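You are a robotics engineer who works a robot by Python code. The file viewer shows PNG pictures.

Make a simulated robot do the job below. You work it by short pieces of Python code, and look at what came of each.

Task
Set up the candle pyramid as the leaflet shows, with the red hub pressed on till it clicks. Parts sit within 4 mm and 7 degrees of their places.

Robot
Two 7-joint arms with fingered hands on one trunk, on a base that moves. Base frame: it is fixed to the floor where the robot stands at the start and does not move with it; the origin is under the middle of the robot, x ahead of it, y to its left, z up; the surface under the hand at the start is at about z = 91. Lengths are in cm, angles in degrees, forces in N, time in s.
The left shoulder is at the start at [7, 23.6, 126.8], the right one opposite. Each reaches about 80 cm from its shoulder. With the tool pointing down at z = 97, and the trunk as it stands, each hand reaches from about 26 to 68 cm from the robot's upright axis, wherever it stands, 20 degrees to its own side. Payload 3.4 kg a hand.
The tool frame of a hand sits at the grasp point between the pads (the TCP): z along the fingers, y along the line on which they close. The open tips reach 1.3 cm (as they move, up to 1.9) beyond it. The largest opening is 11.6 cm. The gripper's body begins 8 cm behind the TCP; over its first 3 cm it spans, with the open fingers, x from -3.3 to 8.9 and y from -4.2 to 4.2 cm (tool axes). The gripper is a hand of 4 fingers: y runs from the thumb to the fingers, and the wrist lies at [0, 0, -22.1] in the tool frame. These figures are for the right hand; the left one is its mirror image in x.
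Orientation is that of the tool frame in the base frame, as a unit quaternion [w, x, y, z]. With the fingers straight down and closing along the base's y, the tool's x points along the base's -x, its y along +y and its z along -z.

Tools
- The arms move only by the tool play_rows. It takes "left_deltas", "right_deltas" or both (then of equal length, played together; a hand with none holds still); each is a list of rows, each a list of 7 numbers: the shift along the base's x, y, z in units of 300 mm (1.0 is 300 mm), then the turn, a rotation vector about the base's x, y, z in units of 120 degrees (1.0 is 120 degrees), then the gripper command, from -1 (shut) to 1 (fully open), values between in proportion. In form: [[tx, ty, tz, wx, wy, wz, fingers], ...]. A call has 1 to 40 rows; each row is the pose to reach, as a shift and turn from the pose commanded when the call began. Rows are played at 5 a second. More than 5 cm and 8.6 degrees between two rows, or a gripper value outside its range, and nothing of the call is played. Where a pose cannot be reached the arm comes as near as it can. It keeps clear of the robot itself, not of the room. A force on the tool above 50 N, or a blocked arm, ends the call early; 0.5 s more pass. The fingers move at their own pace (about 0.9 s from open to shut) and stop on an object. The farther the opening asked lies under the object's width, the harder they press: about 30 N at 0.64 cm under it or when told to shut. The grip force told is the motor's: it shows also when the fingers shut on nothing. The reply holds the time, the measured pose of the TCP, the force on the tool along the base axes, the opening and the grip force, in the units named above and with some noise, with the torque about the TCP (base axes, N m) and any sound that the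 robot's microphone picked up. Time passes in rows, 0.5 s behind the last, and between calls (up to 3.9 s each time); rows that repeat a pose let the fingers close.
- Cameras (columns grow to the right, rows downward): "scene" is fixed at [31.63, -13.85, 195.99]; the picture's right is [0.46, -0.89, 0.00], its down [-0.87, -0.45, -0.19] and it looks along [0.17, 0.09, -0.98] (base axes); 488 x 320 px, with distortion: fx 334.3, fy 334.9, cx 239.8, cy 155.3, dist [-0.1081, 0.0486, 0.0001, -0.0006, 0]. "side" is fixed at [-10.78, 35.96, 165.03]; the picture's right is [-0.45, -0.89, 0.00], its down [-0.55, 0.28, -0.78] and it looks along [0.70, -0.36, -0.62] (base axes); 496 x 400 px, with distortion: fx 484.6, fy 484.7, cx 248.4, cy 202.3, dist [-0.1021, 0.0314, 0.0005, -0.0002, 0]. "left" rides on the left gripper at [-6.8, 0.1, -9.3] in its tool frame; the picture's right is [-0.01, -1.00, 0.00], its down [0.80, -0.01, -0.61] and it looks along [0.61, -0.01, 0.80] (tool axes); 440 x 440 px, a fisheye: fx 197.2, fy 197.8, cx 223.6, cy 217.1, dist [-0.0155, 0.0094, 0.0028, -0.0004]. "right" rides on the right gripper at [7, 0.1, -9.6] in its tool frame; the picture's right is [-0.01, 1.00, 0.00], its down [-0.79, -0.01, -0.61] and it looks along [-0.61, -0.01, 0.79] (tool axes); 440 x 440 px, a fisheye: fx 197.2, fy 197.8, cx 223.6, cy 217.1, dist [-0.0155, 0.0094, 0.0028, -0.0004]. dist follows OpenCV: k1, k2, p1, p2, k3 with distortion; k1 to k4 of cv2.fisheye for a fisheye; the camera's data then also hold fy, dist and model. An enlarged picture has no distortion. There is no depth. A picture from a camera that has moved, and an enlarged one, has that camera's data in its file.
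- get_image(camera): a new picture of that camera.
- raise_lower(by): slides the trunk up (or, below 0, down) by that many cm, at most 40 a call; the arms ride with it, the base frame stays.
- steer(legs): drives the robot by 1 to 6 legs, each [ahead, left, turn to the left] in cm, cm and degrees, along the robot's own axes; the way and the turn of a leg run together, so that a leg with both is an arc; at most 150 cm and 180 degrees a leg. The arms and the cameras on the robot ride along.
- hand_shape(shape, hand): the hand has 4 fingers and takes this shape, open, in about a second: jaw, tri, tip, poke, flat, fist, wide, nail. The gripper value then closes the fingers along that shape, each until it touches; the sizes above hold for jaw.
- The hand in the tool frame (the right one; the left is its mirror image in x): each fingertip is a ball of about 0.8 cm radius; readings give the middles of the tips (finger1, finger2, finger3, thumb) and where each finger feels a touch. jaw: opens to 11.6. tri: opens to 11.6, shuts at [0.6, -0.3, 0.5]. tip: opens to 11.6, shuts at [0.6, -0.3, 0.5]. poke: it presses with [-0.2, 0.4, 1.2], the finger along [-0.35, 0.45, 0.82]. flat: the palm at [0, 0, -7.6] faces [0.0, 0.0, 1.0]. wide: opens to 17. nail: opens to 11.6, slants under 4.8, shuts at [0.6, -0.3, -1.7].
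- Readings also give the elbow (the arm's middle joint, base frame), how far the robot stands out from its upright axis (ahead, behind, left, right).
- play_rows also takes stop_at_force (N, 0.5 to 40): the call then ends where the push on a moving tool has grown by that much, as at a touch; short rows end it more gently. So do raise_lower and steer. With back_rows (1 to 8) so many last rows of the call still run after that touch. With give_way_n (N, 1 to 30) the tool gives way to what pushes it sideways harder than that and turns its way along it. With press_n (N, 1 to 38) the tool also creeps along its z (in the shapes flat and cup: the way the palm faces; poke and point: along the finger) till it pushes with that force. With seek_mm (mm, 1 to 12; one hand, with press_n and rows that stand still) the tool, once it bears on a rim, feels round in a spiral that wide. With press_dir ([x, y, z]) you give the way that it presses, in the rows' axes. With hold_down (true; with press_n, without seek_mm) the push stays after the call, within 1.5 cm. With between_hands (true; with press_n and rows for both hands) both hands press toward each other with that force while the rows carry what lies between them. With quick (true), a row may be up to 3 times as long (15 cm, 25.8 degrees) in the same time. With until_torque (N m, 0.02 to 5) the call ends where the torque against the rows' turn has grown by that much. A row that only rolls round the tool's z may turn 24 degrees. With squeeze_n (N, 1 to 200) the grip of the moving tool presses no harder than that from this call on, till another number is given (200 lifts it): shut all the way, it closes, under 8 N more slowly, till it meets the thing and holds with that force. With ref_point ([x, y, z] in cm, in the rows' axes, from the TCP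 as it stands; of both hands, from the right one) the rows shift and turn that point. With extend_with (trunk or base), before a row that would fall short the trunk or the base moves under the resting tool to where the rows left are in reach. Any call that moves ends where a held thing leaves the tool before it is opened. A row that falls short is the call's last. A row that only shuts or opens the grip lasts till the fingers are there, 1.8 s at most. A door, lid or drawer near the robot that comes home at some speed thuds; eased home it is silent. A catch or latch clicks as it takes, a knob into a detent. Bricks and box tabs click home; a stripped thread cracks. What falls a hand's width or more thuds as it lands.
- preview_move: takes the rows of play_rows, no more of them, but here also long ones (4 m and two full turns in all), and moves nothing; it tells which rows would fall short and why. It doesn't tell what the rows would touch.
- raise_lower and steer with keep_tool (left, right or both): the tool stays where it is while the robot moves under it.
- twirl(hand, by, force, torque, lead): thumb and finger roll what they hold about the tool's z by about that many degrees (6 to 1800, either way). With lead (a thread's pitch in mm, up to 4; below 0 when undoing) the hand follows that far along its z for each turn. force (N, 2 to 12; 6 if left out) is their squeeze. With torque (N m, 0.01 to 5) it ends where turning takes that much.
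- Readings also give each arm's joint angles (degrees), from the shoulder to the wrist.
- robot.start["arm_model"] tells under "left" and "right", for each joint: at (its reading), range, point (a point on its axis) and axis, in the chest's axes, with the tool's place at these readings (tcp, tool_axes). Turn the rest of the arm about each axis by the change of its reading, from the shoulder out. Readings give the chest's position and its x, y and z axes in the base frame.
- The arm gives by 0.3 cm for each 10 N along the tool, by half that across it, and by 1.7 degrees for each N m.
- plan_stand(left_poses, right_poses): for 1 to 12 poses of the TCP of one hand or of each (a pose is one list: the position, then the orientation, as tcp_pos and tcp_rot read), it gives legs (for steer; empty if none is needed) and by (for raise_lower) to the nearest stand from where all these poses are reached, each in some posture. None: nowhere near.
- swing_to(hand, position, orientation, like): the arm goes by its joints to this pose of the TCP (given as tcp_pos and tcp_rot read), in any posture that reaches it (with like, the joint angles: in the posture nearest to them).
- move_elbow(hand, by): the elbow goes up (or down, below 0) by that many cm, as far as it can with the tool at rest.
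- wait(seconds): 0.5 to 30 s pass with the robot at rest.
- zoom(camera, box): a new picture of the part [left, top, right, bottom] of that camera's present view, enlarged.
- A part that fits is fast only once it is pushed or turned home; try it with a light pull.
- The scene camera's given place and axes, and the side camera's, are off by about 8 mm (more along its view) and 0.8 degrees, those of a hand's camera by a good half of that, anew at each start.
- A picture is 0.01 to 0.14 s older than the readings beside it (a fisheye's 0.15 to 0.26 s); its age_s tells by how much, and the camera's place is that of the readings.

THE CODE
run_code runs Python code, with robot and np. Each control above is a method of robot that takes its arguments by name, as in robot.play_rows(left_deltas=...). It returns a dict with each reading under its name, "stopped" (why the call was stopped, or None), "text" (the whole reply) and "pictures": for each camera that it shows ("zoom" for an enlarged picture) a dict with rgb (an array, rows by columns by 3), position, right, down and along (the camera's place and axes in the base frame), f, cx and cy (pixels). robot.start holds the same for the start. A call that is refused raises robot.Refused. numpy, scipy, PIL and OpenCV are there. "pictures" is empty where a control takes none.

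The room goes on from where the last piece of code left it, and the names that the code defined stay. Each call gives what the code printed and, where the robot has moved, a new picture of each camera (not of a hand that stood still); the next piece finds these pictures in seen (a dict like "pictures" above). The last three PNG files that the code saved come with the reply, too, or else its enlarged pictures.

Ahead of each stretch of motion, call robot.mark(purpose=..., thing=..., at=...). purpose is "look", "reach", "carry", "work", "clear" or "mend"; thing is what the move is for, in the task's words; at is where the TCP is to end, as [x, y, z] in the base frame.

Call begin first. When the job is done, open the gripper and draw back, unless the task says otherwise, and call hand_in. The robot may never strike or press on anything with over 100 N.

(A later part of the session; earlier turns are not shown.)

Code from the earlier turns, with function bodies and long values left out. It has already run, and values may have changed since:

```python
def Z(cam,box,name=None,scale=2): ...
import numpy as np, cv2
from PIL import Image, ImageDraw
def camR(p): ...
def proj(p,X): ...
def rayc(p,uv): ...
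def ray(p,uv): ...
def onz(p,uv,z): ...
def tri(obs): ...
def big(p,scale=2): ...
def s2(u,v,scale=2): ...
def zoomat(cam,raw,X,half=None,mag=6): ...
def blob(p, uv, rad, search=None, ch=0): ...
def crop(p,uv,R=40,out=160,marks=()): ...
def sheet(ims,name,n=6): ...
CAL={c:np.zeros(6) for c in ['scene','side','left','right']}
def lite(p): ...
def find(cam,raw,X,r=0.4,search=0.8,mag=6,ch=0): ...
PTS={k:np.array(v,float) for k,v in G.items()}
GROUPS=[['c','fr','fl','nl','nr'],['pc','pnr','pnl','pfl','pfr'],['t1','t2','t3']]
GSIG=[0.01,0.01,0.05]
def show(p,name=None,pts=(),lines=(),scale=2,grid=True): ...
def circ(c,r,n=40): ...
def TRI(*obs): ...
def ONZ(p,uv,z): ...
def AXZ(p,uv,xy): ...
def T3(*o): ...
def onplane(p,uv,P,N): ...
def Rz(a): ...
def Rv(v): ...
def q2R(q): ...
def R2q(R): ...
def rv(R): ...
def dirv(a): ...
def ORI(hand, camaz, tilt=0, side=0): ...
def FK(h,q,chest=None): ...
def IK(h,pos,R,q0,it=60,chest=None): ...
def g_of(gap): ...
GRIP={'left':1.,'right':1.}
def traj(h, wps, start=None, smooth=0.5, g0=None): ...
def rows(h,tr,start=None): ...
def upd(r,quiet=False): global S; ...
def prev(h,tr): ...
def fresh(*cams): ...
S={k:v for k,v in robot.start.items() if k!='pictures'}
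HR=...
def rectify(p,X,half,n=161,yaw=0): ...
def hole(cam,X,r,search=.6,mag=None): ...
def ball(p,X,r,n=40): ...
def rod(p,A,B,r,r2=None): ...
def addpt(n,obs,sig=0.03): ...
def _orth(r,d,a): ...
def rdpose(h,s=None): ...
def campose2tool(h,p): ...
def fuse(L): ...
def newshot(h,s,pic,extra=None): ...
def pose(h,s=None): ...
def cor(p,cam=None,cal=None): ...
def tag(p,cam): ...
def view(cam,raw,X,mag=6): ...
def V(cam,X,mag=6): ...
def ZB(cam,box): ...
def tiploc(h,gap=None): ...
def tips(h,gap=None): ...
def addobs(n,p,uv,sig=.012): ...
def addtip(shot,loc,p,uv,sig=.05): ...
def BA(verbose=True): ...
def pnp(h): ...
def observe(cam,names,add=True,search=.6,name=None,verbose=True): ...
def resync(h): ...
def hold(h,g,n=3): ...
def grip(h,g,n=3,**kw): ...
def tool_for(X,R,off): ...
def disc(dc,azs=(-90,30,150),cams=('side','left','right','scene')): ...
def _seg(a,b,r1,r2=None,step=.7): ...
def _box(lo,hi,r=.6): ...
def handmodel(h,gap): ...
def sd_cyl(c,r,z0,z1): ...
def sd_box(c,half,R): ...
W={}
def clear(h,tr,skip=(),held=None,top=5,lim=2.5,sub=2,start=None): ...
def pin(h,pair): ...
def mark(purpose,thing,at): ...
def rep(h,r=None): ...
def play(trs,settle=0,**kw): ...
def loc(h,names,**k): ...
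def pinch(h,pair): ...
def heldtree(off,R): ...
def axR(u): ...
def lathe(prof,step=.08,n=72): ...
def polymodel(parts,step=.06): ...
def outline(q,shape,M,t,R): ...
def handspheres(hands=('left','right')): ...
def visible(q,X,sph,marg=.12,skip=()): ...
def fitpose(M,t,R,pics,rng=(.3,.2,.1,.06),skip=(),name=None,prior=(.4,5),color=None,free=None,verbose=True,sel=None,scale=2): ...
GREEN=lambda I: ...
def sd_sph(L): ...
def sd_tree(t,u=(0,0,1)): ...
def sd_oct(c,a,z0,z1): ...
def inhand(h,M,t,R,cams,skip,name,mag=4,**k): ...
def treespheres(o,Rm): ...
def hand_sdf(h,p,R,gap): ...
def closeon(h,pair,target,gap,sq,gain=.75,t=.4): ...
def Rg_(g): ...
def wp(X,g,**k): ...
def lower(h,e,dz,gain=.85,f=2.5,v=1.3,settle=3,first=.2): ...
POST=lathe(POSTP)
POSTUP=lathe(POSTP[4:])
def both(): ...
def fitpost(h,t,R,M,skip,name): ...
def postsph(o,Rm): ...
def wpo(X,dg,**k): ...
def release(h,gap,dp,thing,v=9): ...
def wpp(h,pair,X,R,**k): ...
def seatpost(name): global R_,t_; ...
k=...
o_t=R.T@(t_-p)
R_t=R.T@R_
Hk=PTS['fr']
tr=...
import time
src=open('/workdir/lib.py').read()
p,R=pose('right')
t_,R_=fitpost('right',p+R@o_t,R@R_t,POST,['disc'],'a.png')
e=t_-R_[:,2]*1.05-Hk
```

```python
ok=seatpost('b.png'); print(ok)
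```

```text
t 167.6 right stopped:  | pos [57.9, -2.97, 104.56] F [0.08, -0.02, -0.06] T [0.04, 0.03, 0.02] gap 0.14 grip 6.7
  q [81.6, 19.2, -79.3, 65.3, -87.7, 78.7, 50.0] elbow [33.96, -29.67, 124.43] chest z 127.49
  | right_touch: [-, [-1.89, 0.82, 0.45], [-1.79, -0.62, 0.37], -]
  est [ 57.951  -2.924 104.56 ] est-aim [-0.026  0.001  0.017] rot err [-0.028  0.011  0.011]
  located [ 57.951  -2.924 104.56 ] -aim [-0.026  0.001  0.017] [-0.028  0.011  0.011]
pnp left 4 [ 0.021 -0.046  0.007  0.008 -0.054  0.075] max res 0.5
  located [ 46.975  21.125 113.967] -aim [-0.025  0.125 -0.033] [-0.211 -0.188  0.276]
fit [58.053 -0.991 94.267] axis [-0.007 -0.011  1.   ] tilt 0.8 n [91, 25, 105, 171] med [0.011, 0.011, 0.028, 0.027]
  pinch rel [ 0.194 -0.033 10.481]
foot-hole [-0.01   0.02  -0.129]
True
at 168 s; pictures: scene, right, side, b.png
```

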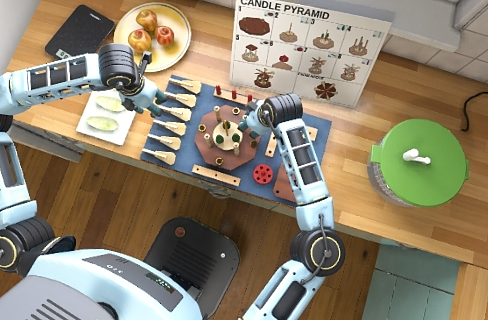

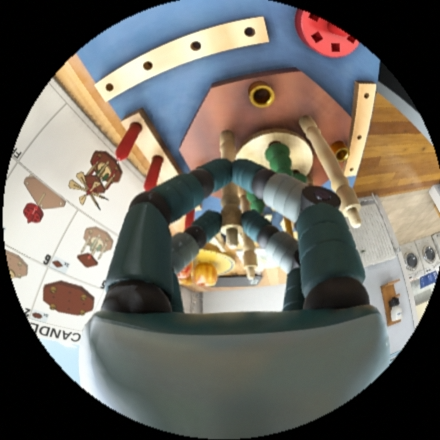

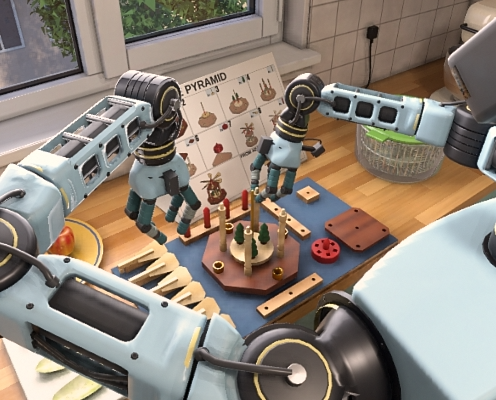

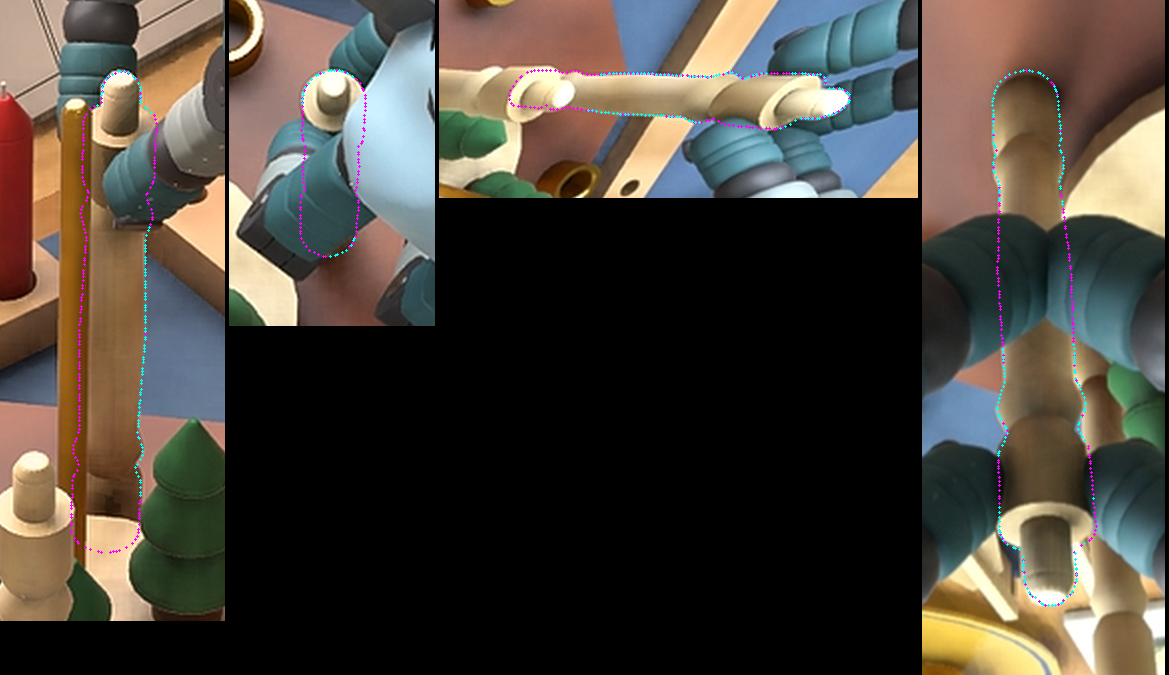

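```python
W['Pfr']=sd_cyl(Hk,.75,94,106.7); r=release('right',2.6,[0,-.6,4],'fourth post')
both()
p=V('side',PTS['c']+[0,0,8],4); show(p,'a.png')
p=V('left',PTS['c']+[0,0,8],3.5); show(p,'b.png')
p=V('right',PTS['pc'],4) ; show(p,'c.png')
```

```text
clearance (4 rows): B/Pfr 0.5@1
t 169.9 right stopped:  | pos [58.04, -3.52, 108.55] F [-0.6, 1.1, 0.0] T [-0.02, -0.01, 0.02] gap 2.56 grip 0.0
  q [85.1, 19.8, -77.6, 65.8, -85.9, 82.6, 50.8] elbow [33.63, -30.33, 125.93] chest z 127.49
  est [ 57.967  -3.489 108.526] est-aim [ 0.016  0.035 -0.034] rot err [ 0.014 -0.008 -0.044]
  located [ 57.967  -3.489 108.526] -aim [ 0.016  0.035 -0.034] [ 0.014 -0.008 -0.044]
pnp left 4 [ 0.016 -0.047  0.008  0.012 -0.05   0.07 ] max res 0.5
  located [ 46.97   21.124 113.972] -aim [-0.03   0.124 -0.028] [-0.209 -0.185  0.273]
at 170 s; pictures: scene, right, side, a.png, b.png, c.png
```

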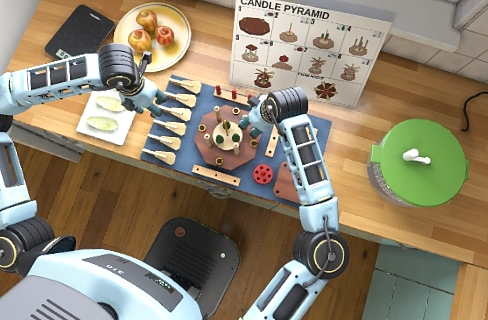

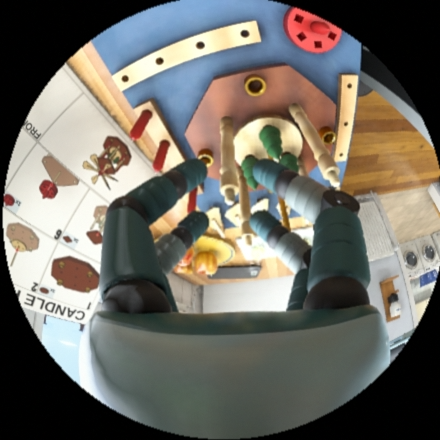

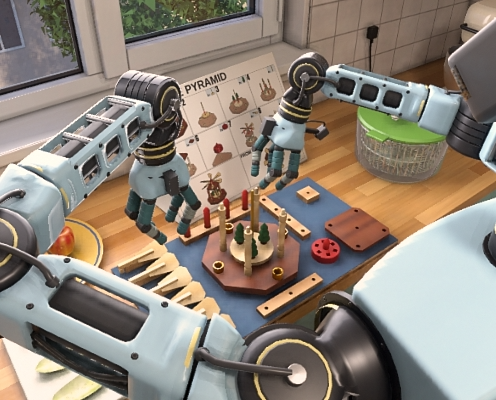

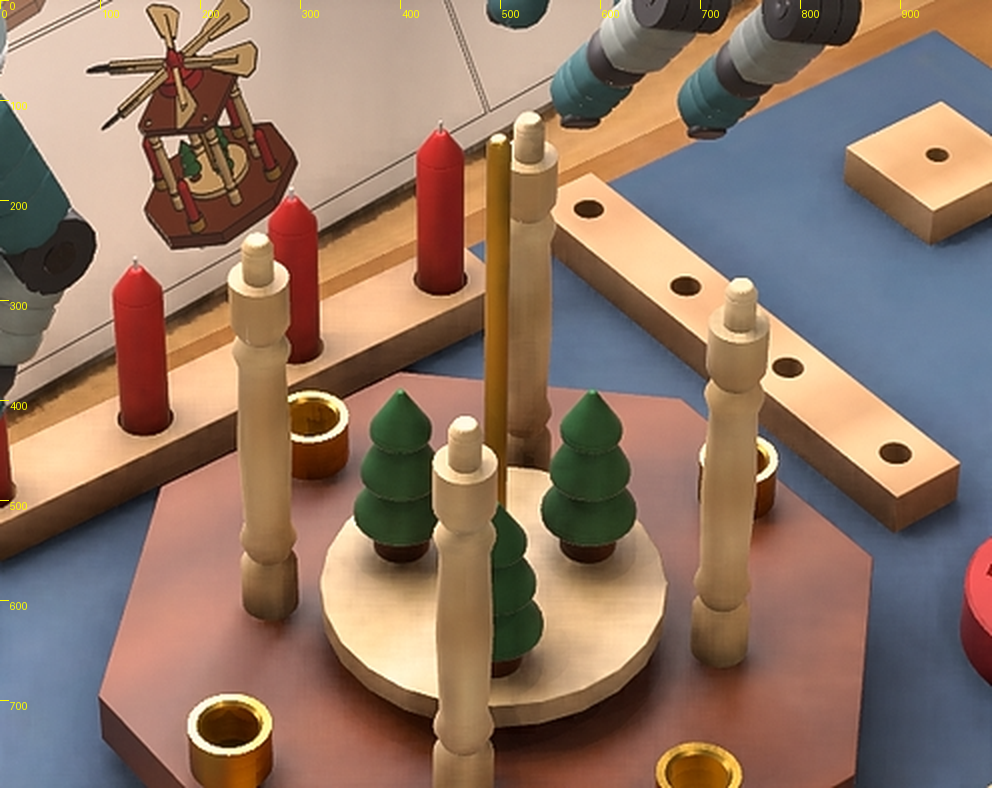

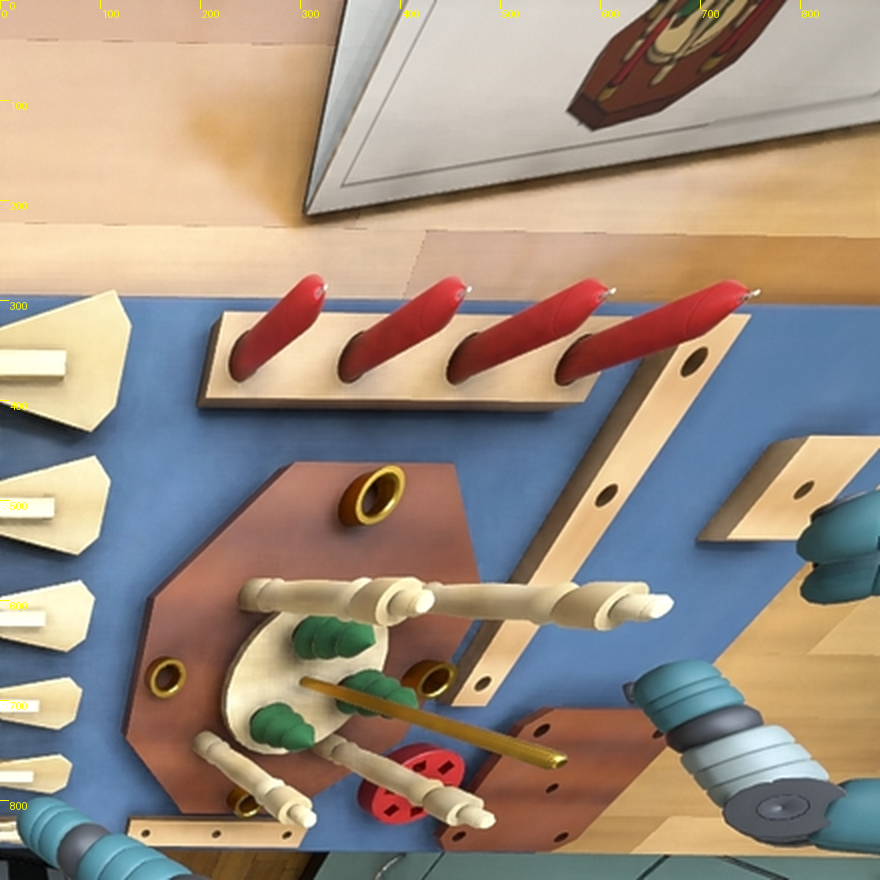

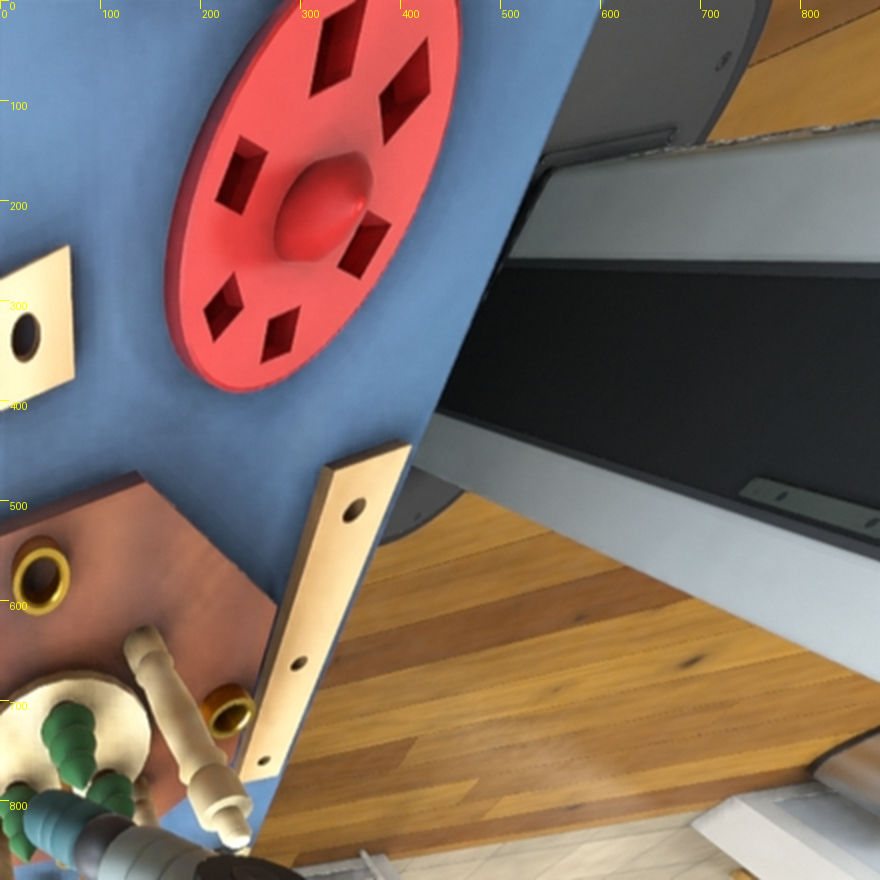

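```python
pa=V('side',PTS['c']+[0,0,8],4); pb=V('left',PTS['c']+[0,0,8],3.5)
print(list(PTS), list(HR))
X4=TRI((pa,(589,208)),(pb,(694,360))); X3=TRI((pa,(685,285)),(pb,(606,495))); X1=TRI((pa,(895,453)),(pb,(484,684))); Xh=TRI((pa,(937,155)),(pb,(803,489)))
print(X4,X3,X1,Xh)
print(GROUPS,GSIG)
```

```text
['c', 'fr', 'fl', 'nl', 'nr', 'pc', 'pnr', 'pnl', 'pfl', 'pfr', 't1', 't2', 't3', 'treeL', 'treeM', 'treeR', 'P1', 'P2', 'P3', 'P4', 'K1', 'K2', 'K3', 'K4', 'uf', 'un', 'hub', 'r1a', 'r2a', 'r3a', 'r4a', 'l1a', 'l2a', 'l3a', 'l4a', 'hubtip'] ['c', 'fr', 'fl', 'nl', 'nr', 'pc', 'pnr', 'pnl', 'pfl', 'pfr', 't1', 't2', 't3']
(array([68.811, -8.908, 93.29 ]), array([0.027, 0.027])) (array([64.202, -9.628, 93.4  ]), array([0.022, 0.022])) (array([ 55.127, -11.248,  93.45 ]), array([0.028, 0.028])) (array([ 66.35 , -19.765,  93.311]), array([0.003, 0.003]))
[['c', 'fr', 'fl', 'nl', 'nr'], ['pc', 'pnr', 'pnl', 'pfl', 'pfr'], ['t1', 't2', 't3']] [0.01, 0.01, 0.05]
at 170 s; pictures: 1318_zoom.png, 1319_zoom.png
```

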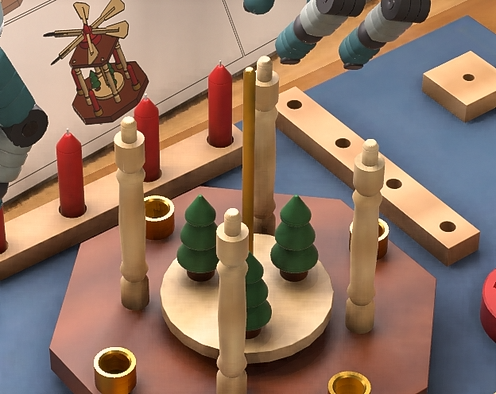

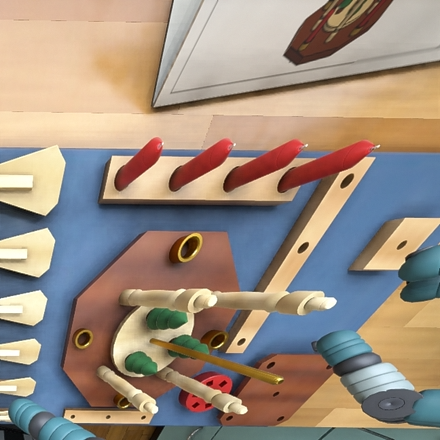

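```python
PTS['q4']=X4[0].copy(); PTS['q3']=X3[0].copy(); PTS['q1']=X1[0].copy(); PTS['q2']=(X3[0]+X1[0])/2; PTS['sh']=Xh[0].copy()
for n in('q1','q2','q3','q4'): HR[n]=.45; PTS[n][2]=93.4
HR['sh']=.35
for n,uv in zip(('a1','a2','a3'),((147,833),(217,834),(287,835))):
    PTS[n]=ONZ(pb,uv,93.4); HR[n]=.34; print(n,PTS[n])
NEW=['q1','q2','q3','q4','sh','a1','a2','a3']
for c,f in zip(('scene','side','left','right'),('a.png','b.png','c.png','d.png')):
    print(c); observe(c,NEW,add=False,name=f)
ims=[Image.open(f) for f in ('a.png','b.png','c.png','d.png')]
H=sum(i.size[1] for i in ims); Wd=max(i.size[0] for i in ims); o=Image.new('RGB',(Wd,H)); y=0
for i in ims: o.paste(i,(0,y)); y+=i.size[1]
o.save('e.png')
```

```text
a1 [40.348  6.182 93.4  ]
a2 [41.353  0.412 93.4  ]
a3 [42.359 -5.368 93.4  ]
scene
  q1 scene [0.003 0.001] [0.91  0.922]
  q2 scene [-0.01   0.004] [0.908 0.922]
  a1 scene [-0.287 -0.214] [0.726 0.746]
  a2 scene [-0.247 -0.314] [0.734 0.738]
  a3 scene [-0.195 -0.414] [0.735 0.743]
side
  q1 side [0.004 0.005] [0.91  0.922]
  q2 side [-0.007 -0.01 ] [0.91  0.923]
  q3 side [-0.043 -0.015] [0.915 0.925]
  q4 side [-0.13  0.07] [0.913 0.925]
  sh side [ 0.008 -0.002] [0.711 0.724]
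  a1 side [-0.529  0.016] [0.736 0.747]
  a2 side [-0.491 -0.062] [0.735 0.745]
  a3 side [-0.459 -0.145] [0.734 0.746]
left
  q1 left [-0.007 -0.01 ] [0.898 0.918]
  q3 left [-0.033  0.006] [0.904 0.918]
  q4 left [-0.118  0.077] [0.902 0.919]
  sh left [-0.03  -0.072] [0.7   0.716]
  a1 left [-0.075  0.093] [0.721 0.731]
  a2 left [-0.055  0.024] [0.729 0.743]
  a3 left [-0.012 -0.003] [0.722 0.739]
right
  q1 right [ 0.039 -0.091] [0.902 0.911]
  q2 right [ 0.04  -0.091] [0.909 0.912]
  q3 right [ 0.045 -0.102] [0.908 0.912]
  q4 right [-0.025 -0.018] [0.921 0.928]
  a1 right [ 0.012 -0.456] [0.704 0.726]
  a2 right [ 0.035 -0.506] [0.717 0.73 ]
  a3 right [ 0.049 -0.548] [0.715 0.73 ]
at 170 s; pictures: c.png, d.png, e.png
```

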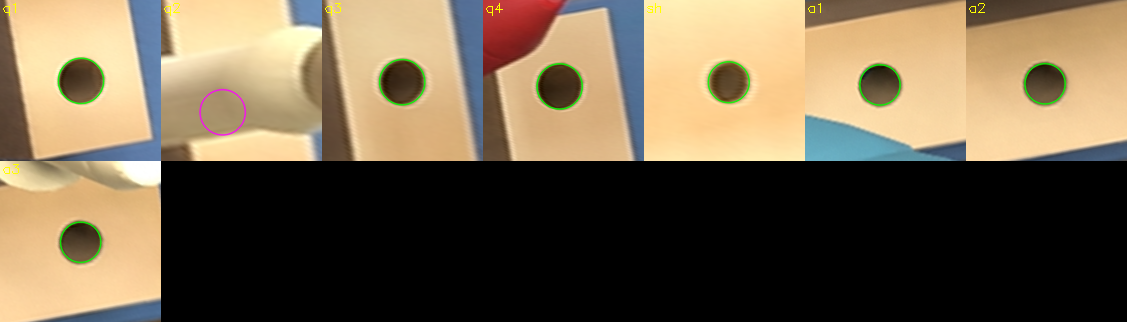

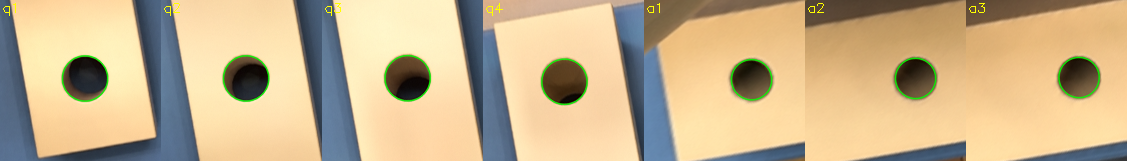

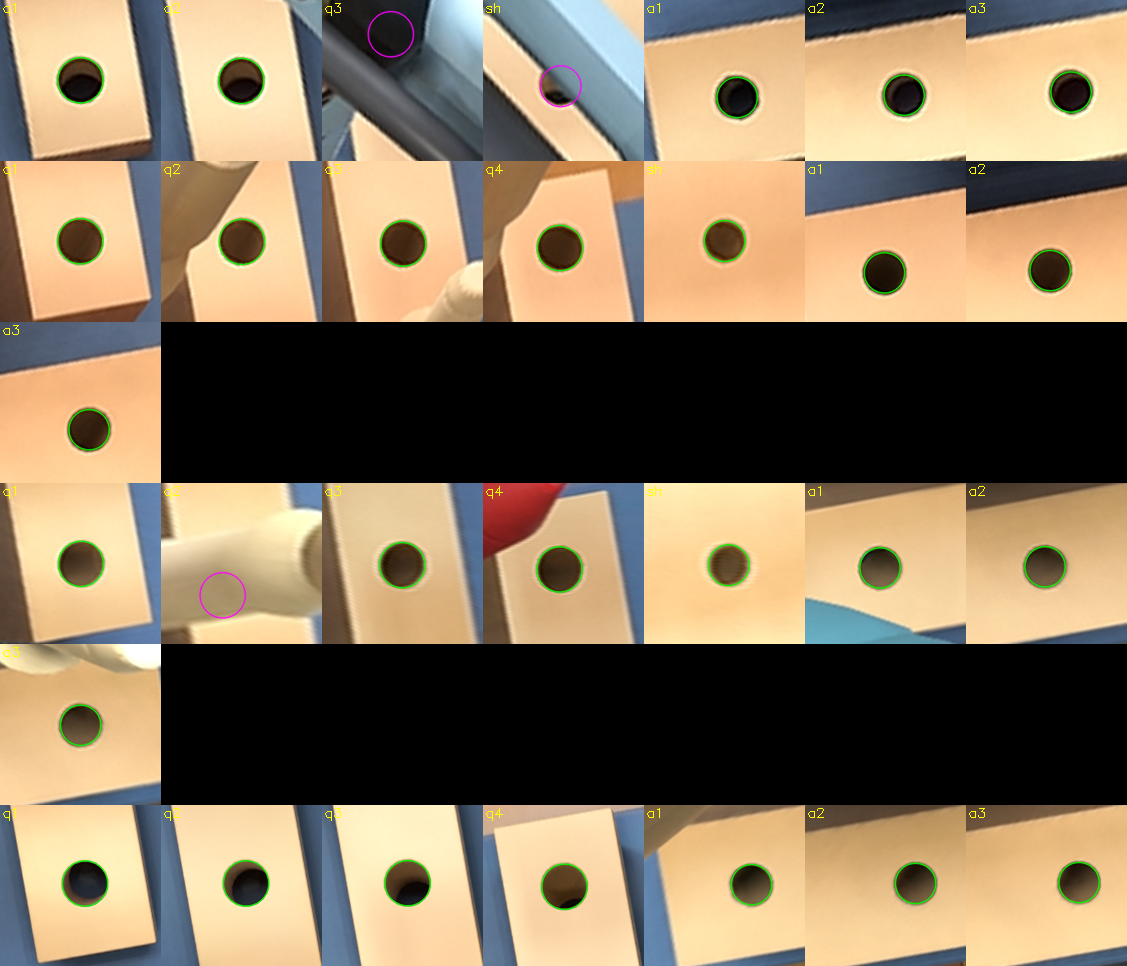

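```python
import copy
BK=copy.deepcopy((CAL,PTS))
for n in('a1','a2','a3'): HR[n]=.36; PTS[n]=PTS[n]+[-.12,-.15,.35]
for c in('scene','side','left','right'):
    for n in NEW:
        h=hole(c,PTS[n],HR[n],.6)
        if h is not None and h['ok']: addobs(n,h['p'],h['uv'])
GROUPS+= [['q1','q2','q3','q4'],['a1','a2','a3']]; GSIG+=[.01,.01]
t0=time.time(); BA(verbose=False); print(time.time()-t0)
for n in NEW+['c','pc','fr','nl']: print(n,PTS[n],PTS[n]-BK[1][n])
```

```text
scene [ 0.127 -0.001  1.711  0.464 -0.49   0.048] +- [0.19  0.162 0.065 0.09  0.106 0.04 ]
side [-0.079  0.066  0.787 -0.042  0.081 -0.289] +- [0.078 0.084 0.068 0.048 0.046 0.037]
left [ 0.278  0.099 -1.311  0.384 -0.481 -0.302] +- [0.017 0.021 0.025 0.048 0.041 0.041]
right [-0.443  0.499  0.072 -0.261  0.064  0.062] +- [0.016 0.017 0.019 0.041 0.043 0.036]
c [53.243  2.405 94.363] +- [0.014 0.013 0.02 ]
rms 0.013164685613813397
6.661051511764526
q1 [ 55.175 -11.247  93.365] [ 0.049  0.001 -0.035]
q2 [ 59.706 -10.436  93.366] [ 0.041  0.001 -0.034]
q3 [64.231 -9.636 93.361] [ 0.029 -0.008 -0.039]
q4 [68.76  -8.832 93.364] [-0.051  0.076 -0.036]
sh [ 66.343 -19.715  93.36 ] [-0.007  0.05   0.049]
a1 [40.117  6.067 92.964] [-0.232 -0.115 -0.436]
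a2 [41.166  0.173 92.968] [-0.187 -0.239 -0.432]
a3 [42.217 -5.737 92.962] [-0.142 -0.369 -0.438]
c [53.243  2.405 94.363] [ 0.039  0.022 -0.039]
pc [ 50.005 -22.118  93.969] [ 0.041 -0.019 -0.048]
fr [58.108 -0.995 94.361] [ 0.045  0.017 -0.036]
nl [48.379  5.792 94.356] [ 0.027  0.024 -0.04 ]
at 170 s; pictures: 1379_zoom.png, 1380_zoom.png, 1381_zoom.png
```

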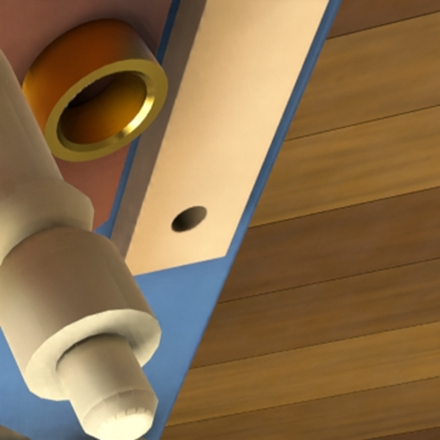

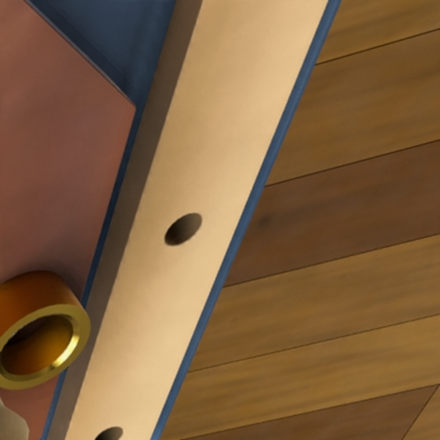

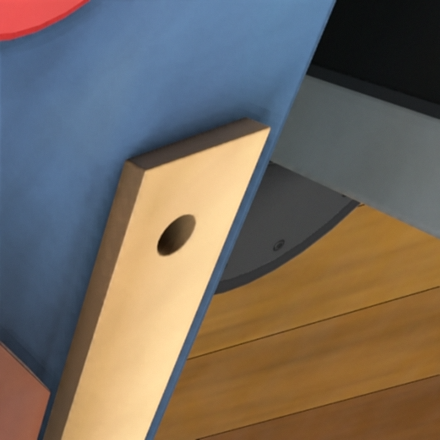

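```python
C=PTS['c'].copy(); ALLH=NEW+['pc','pnr','pnl','pfl','pfr']
PEG={}
ims=[]
for n in('nl','nr','fl','fr'):
    t=PTS[n]+[0,0,-.1]
    pics=[V('side',t+[0,0,6],5),V('scene',t+[0,0,6],6),V('left',t+[0,0,7],4),V('right',t+[0,0,8],2.6)]
    t_,R_=fitpose(POSTUP,t,np.eye(3),pics,skip=['disc','P'+n],name='p_%s.png'%n,rng=(.3,.2,.1,.06))
    PEG[n]=t_+R_[:,2]*12.3; print(n,'foot',t_-PTS[n],'tip',PEG[n]-PTS[n])
SP=lathe([(0,.3),(14.2,.3),(14.4,.18)])
t=C+[0,0,1.6]
pics=[V('side',t+[0,0,9],6),V('scene',t+[0,0,9],6),V('left',t+[0,0,9],4),V('right',t+[0,0,9],2.6)]
t_,R_=fitpose(SP,t,np.eye(3),pics,skip=['disc','spindle'],name='a.png',rng=(.4,.3,.2,.1,.06),sel=lambda X:X[:,2]>1); print('spindle foot',t_-C,'tip',t_+R_[:,2]*14.4-C)
ims=[Image.open('p_%s.png'%n) for n in('nl','nr','fl','fr')]
for f,pr in(('b.png',ims[:2]),('c.png',ims[2:])):
    o=Image.new('RGB',(max(i.size[0] for i in pr),sum(i.size[1] for i in pr))); y=0
    for i in pr: o.paste(i,(0,y)); y+=i.size[1]
    o.save(f)
Image.open('a.png').save('a.png')
```

```text
fit [48.339  5.765 94.297] axis [-0.002  0.002  1.   ] tilt 0.2 n [260, 99, 147, 21] med [0.011, 0.014, 0.015, 0.011]
nl foot [-0.04  -0.026 -0.059] tip [-0.063 -0.001 12.241]
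fit [49.882 -2.448 94.274] axis [-0.001  0.001  1.   ] tilt 0.1 n [257, 93, 86, 105] med [0.01, 0.013, 0.036, 0.025]
nr foot [ 0.032  0.019 -0.089] tip [ 0.016  0.034 12.211]
fit [56.675  7.249 94.274] axis [-0.003  0.     1.   ] tilt 0.2 n [255, 113, 117, 96] med [0.011, 0.008, 0.026, 0.033]
fl foot [ 0.039 -0.017 -0.09 ] tip [ 0.006 -0.012 12.21 ]
fit [58.097 -0.983 94.256] axis [-0.002 -0.001  1.   ] tilt 0.1 n [118, 29, 123, 206] med [0.01, 0.014, 0.026, 0.013]
fr foot [-0.011  0.012 -0.105] tip [-0.036 -0.001 12.195]
fit [53.219  2.434 95.921] axis [-0.002 -0.     1.   ] tilt 0.1 n [239, 88, 128, 46] med [0.009, 0.012, 0.029, 0.022]
spindle foot [-0.024  0.029  1.558] tip [-0.052  0.028 15.958]
at 170 s; pictures: b.png, c.png, a.png
```

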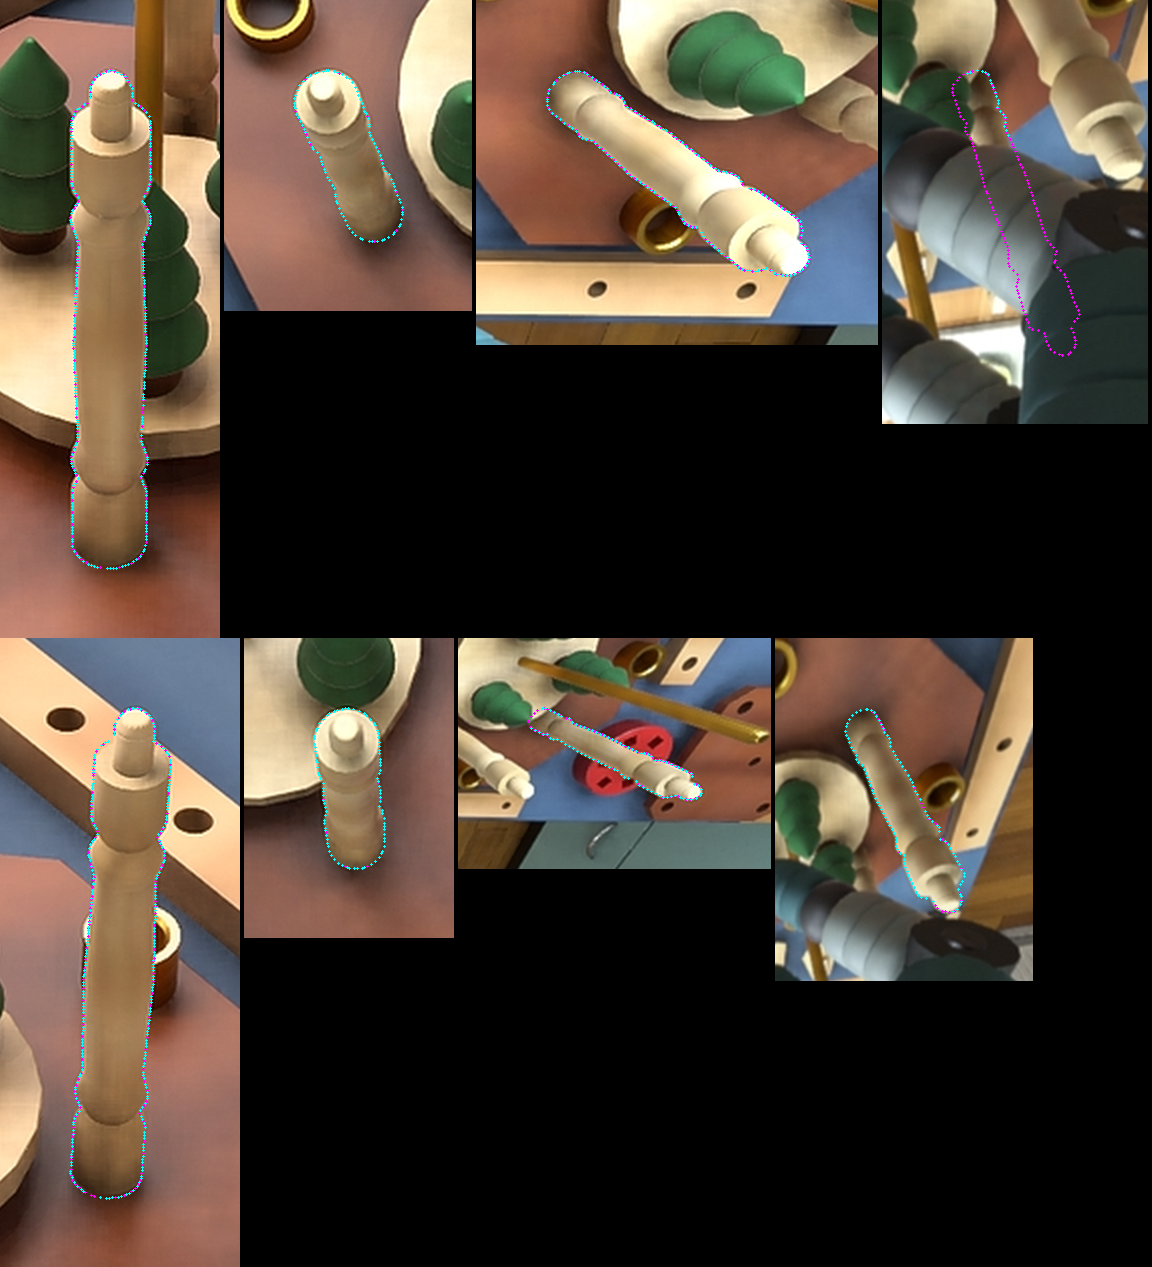

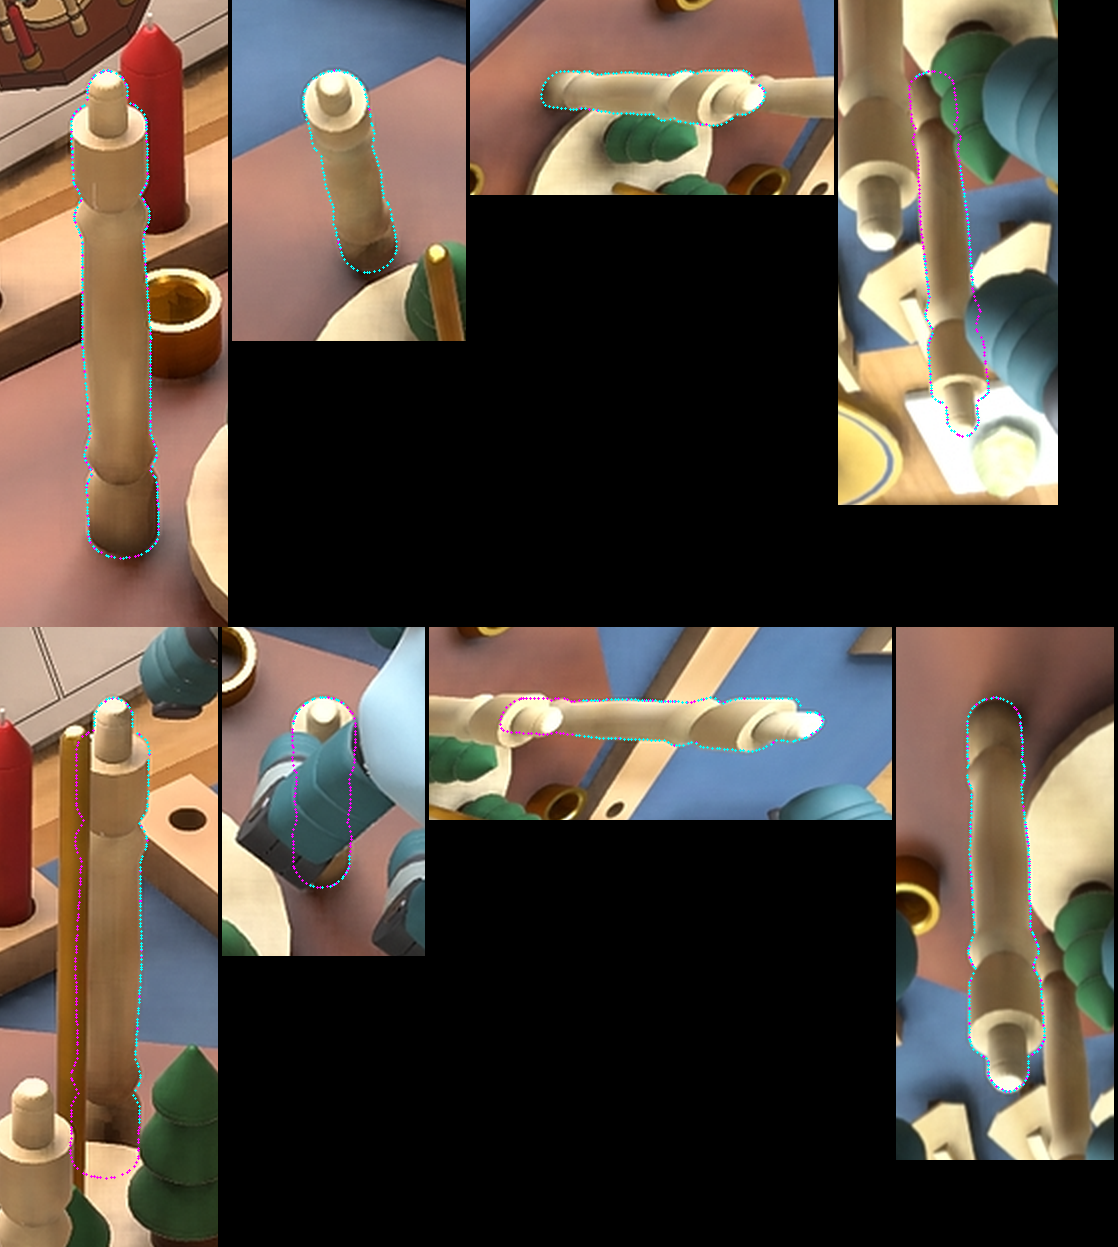

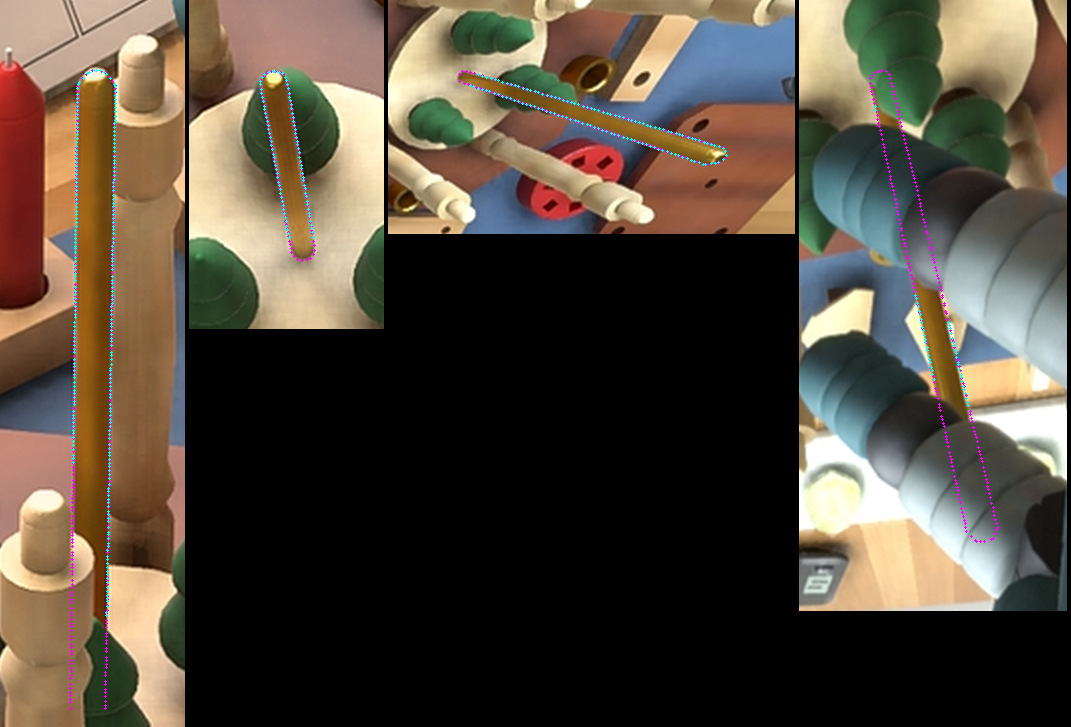

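```python
PC=PTS['pc'].copy()
ang=np.mean([ (np.degrees(np.arctan2(*(PTS[n]-PC)[[1,0]]))-a+180)%360-180 for n,a in(('pfl',45),('pnl',135),('pnr',225),('pfr',315))])
angb=np.mean([ (np.degrees(np.arctan2(*(PEG[n]-C)[[1,0]]))-a+180)%360-180 for n,a in(('fl',45),('nl',135),('nr',225),('fr',315))])
print('plate yaw',ang,'pegs yaw',angb,[np.linalg.norm(PTS[n]-PC) for n in('pfl','pnl','pnr','pfr')],np.mean(list(PEG.values()),0))
def platemodel(a=5.65,c=.9,th=.76):
    xy=[(a,a-c),(a-c,a),(-a+c,a),(-a,a-c),(-a,-a+c),(-a+c,-a),(a-c,-a),(a,-a+c)]
    return polymodel([[(x,y,z) for x,y in xy for z in(0,-th)]])
PL=platemodel()
p=V('side',PC,6); show(p,'a.png',lines=[np.vstack([PL['parts'][0][k::2],PL['parts'][0][k]])@Rz(ang).T+PC for k in(0,1)])
p=V('left',PC,8); show(p,'b.png',lines=[np.vstack([PL['parts'][0][k::2],PL['parts'][0][k]])@Rz(ang).T+PC for k in(0,1)])
Rp=ORI('right',270+ang,0)
p0,R0p=pose('right')
tr=traj('right',[dict(p=p0+[0,-4,1.5],v=14),dict(p=PC+[0,-1,8],R=Rp,g=g_of(9),v=18),dict(p=PC+[0,0,4.5],g=1,v=12)])
clear('right',tr); prev('right',tr)
```

```text
plate yaw 10.104769526470143 pegs yaw 10.099249637375436 [np.float64(5.934955901285275), np.float64(5.936139387849271), np.float64(5.938302787618095), np.float64(5.954010711393528)] [ 53.224   2.404 106.575]
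clearance (11 rows): B/Pfr 1.6@0
11 rows; every row is in reach
at 170 s; pictures: scene, side, a.png, b.png
```

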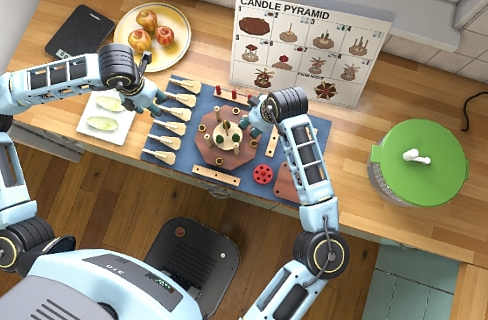

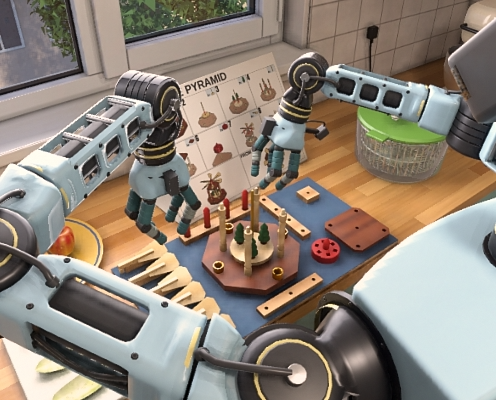

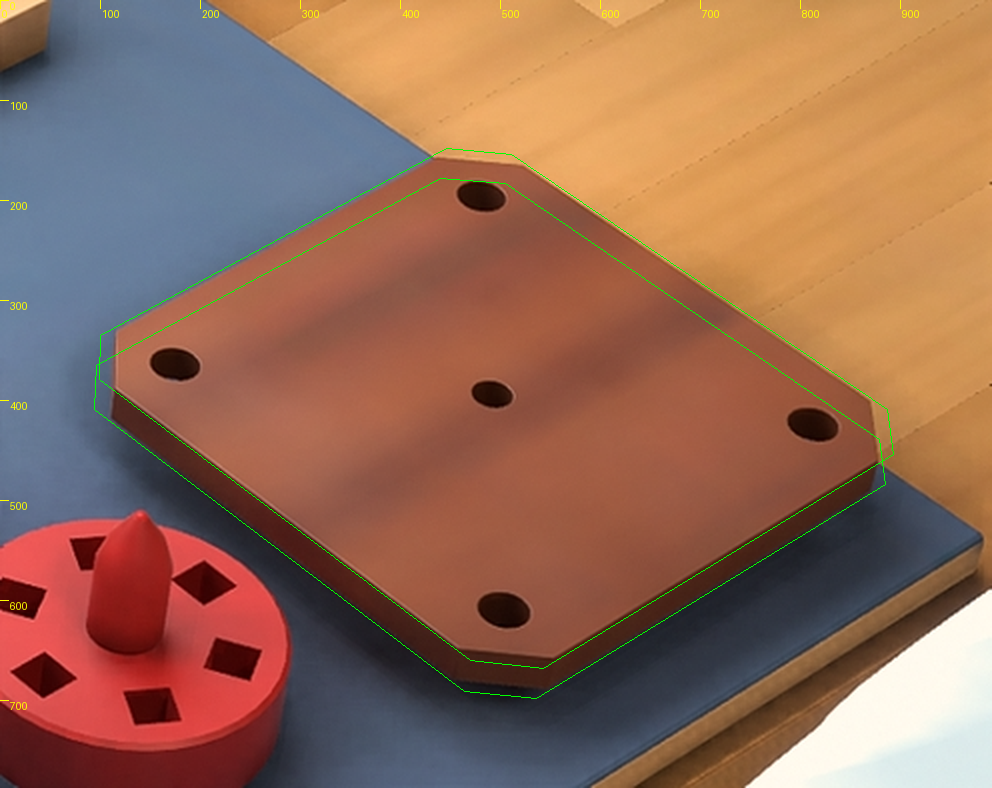

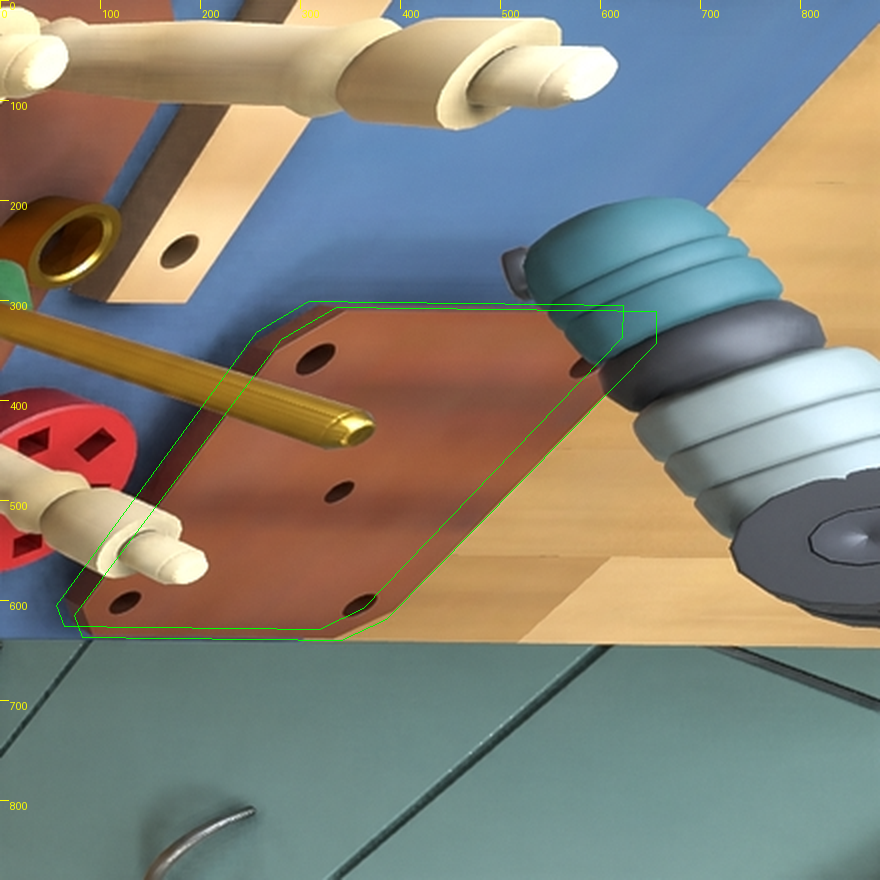

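```python
PL=platemodel(5.6,1.15)
tr=traj('right',[dict(p=p0+[0,-4,1.5],v=14),dict(p=PC+[0,-1,7.5],R=Rp,g=g_of(9),v=18),dict(p=PC+[0,0,3.5],g=1,v=12)])
clear('right',tr)
mark('reach','top plate',PC+[0,0,.1])
r=play({'right':tr},settle=0)
r=upd(robot.hand_shape(shape='wide',hand='right')); GRIP['right']=1; rep('right'); print(S['right_fingertips'])
resync('right'); both()
p=V('side',PC+[0,0,4],3.5); show(p,'a.png')
```

```text
clearance (12 rows): B/Pfr 1.6@0, A/plate 2.3@11, B/plate 2.3@11
t 173.1 right stopped:  | pos [50.02, -22.37, 97.65] F [-1.0, 0.0, -0.7] T [0.01, 0.03, 0.04] gap 11.6 grip 0.1
  q [77.3, 48.5, -86.5, 94.6, -98.8, 84.5, 36.2] elbow [26.77, -41.98, 123.4] chest z 127.54
  est [ 50.015 -22.245  97.586] est-aim [ 0.009 -0.127  0.116] rot err [ 0.172  0.131 -0.065]
t 174.0 right stopped:  | pos [49.92, -22.22, 97.69] F [0.08, -0.02, -0.06] T [-0.02, -0.01, 0.01] gap 16.99 grip 0.2
  q [77.2, 48.5, -86.5, 94.7, -98.8, 84.5, 36.3] elbow [26.77, -41.98, 123.4] chest z 127.54
[[1.88, 9.36, -1.29], [-1.92, 9.37, -1.32], [-1.93, -9.32, -1.29], [1.97, -9.44, -1.33]]
pnp right 9 [ 0.051  0.006 -0.005  0.022  0.044  0.003] max res 0.5
  located [ 49.989 -22.242  97.677] -aim [-0.016 -0.124  0.208] [ 0.227  0.194 -0.087]
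pnp left 12 [ 0.042 -0.038 -0.009  0.045 -0.037  0.019] max res 0.5
  located [ 47.029  21.09  113.95 ] -aim [ 0.029  0.09  -0.05 ] [-0.171 -0.138  0.211]
at 174 s; pictures: scene, right, side, a.png
```

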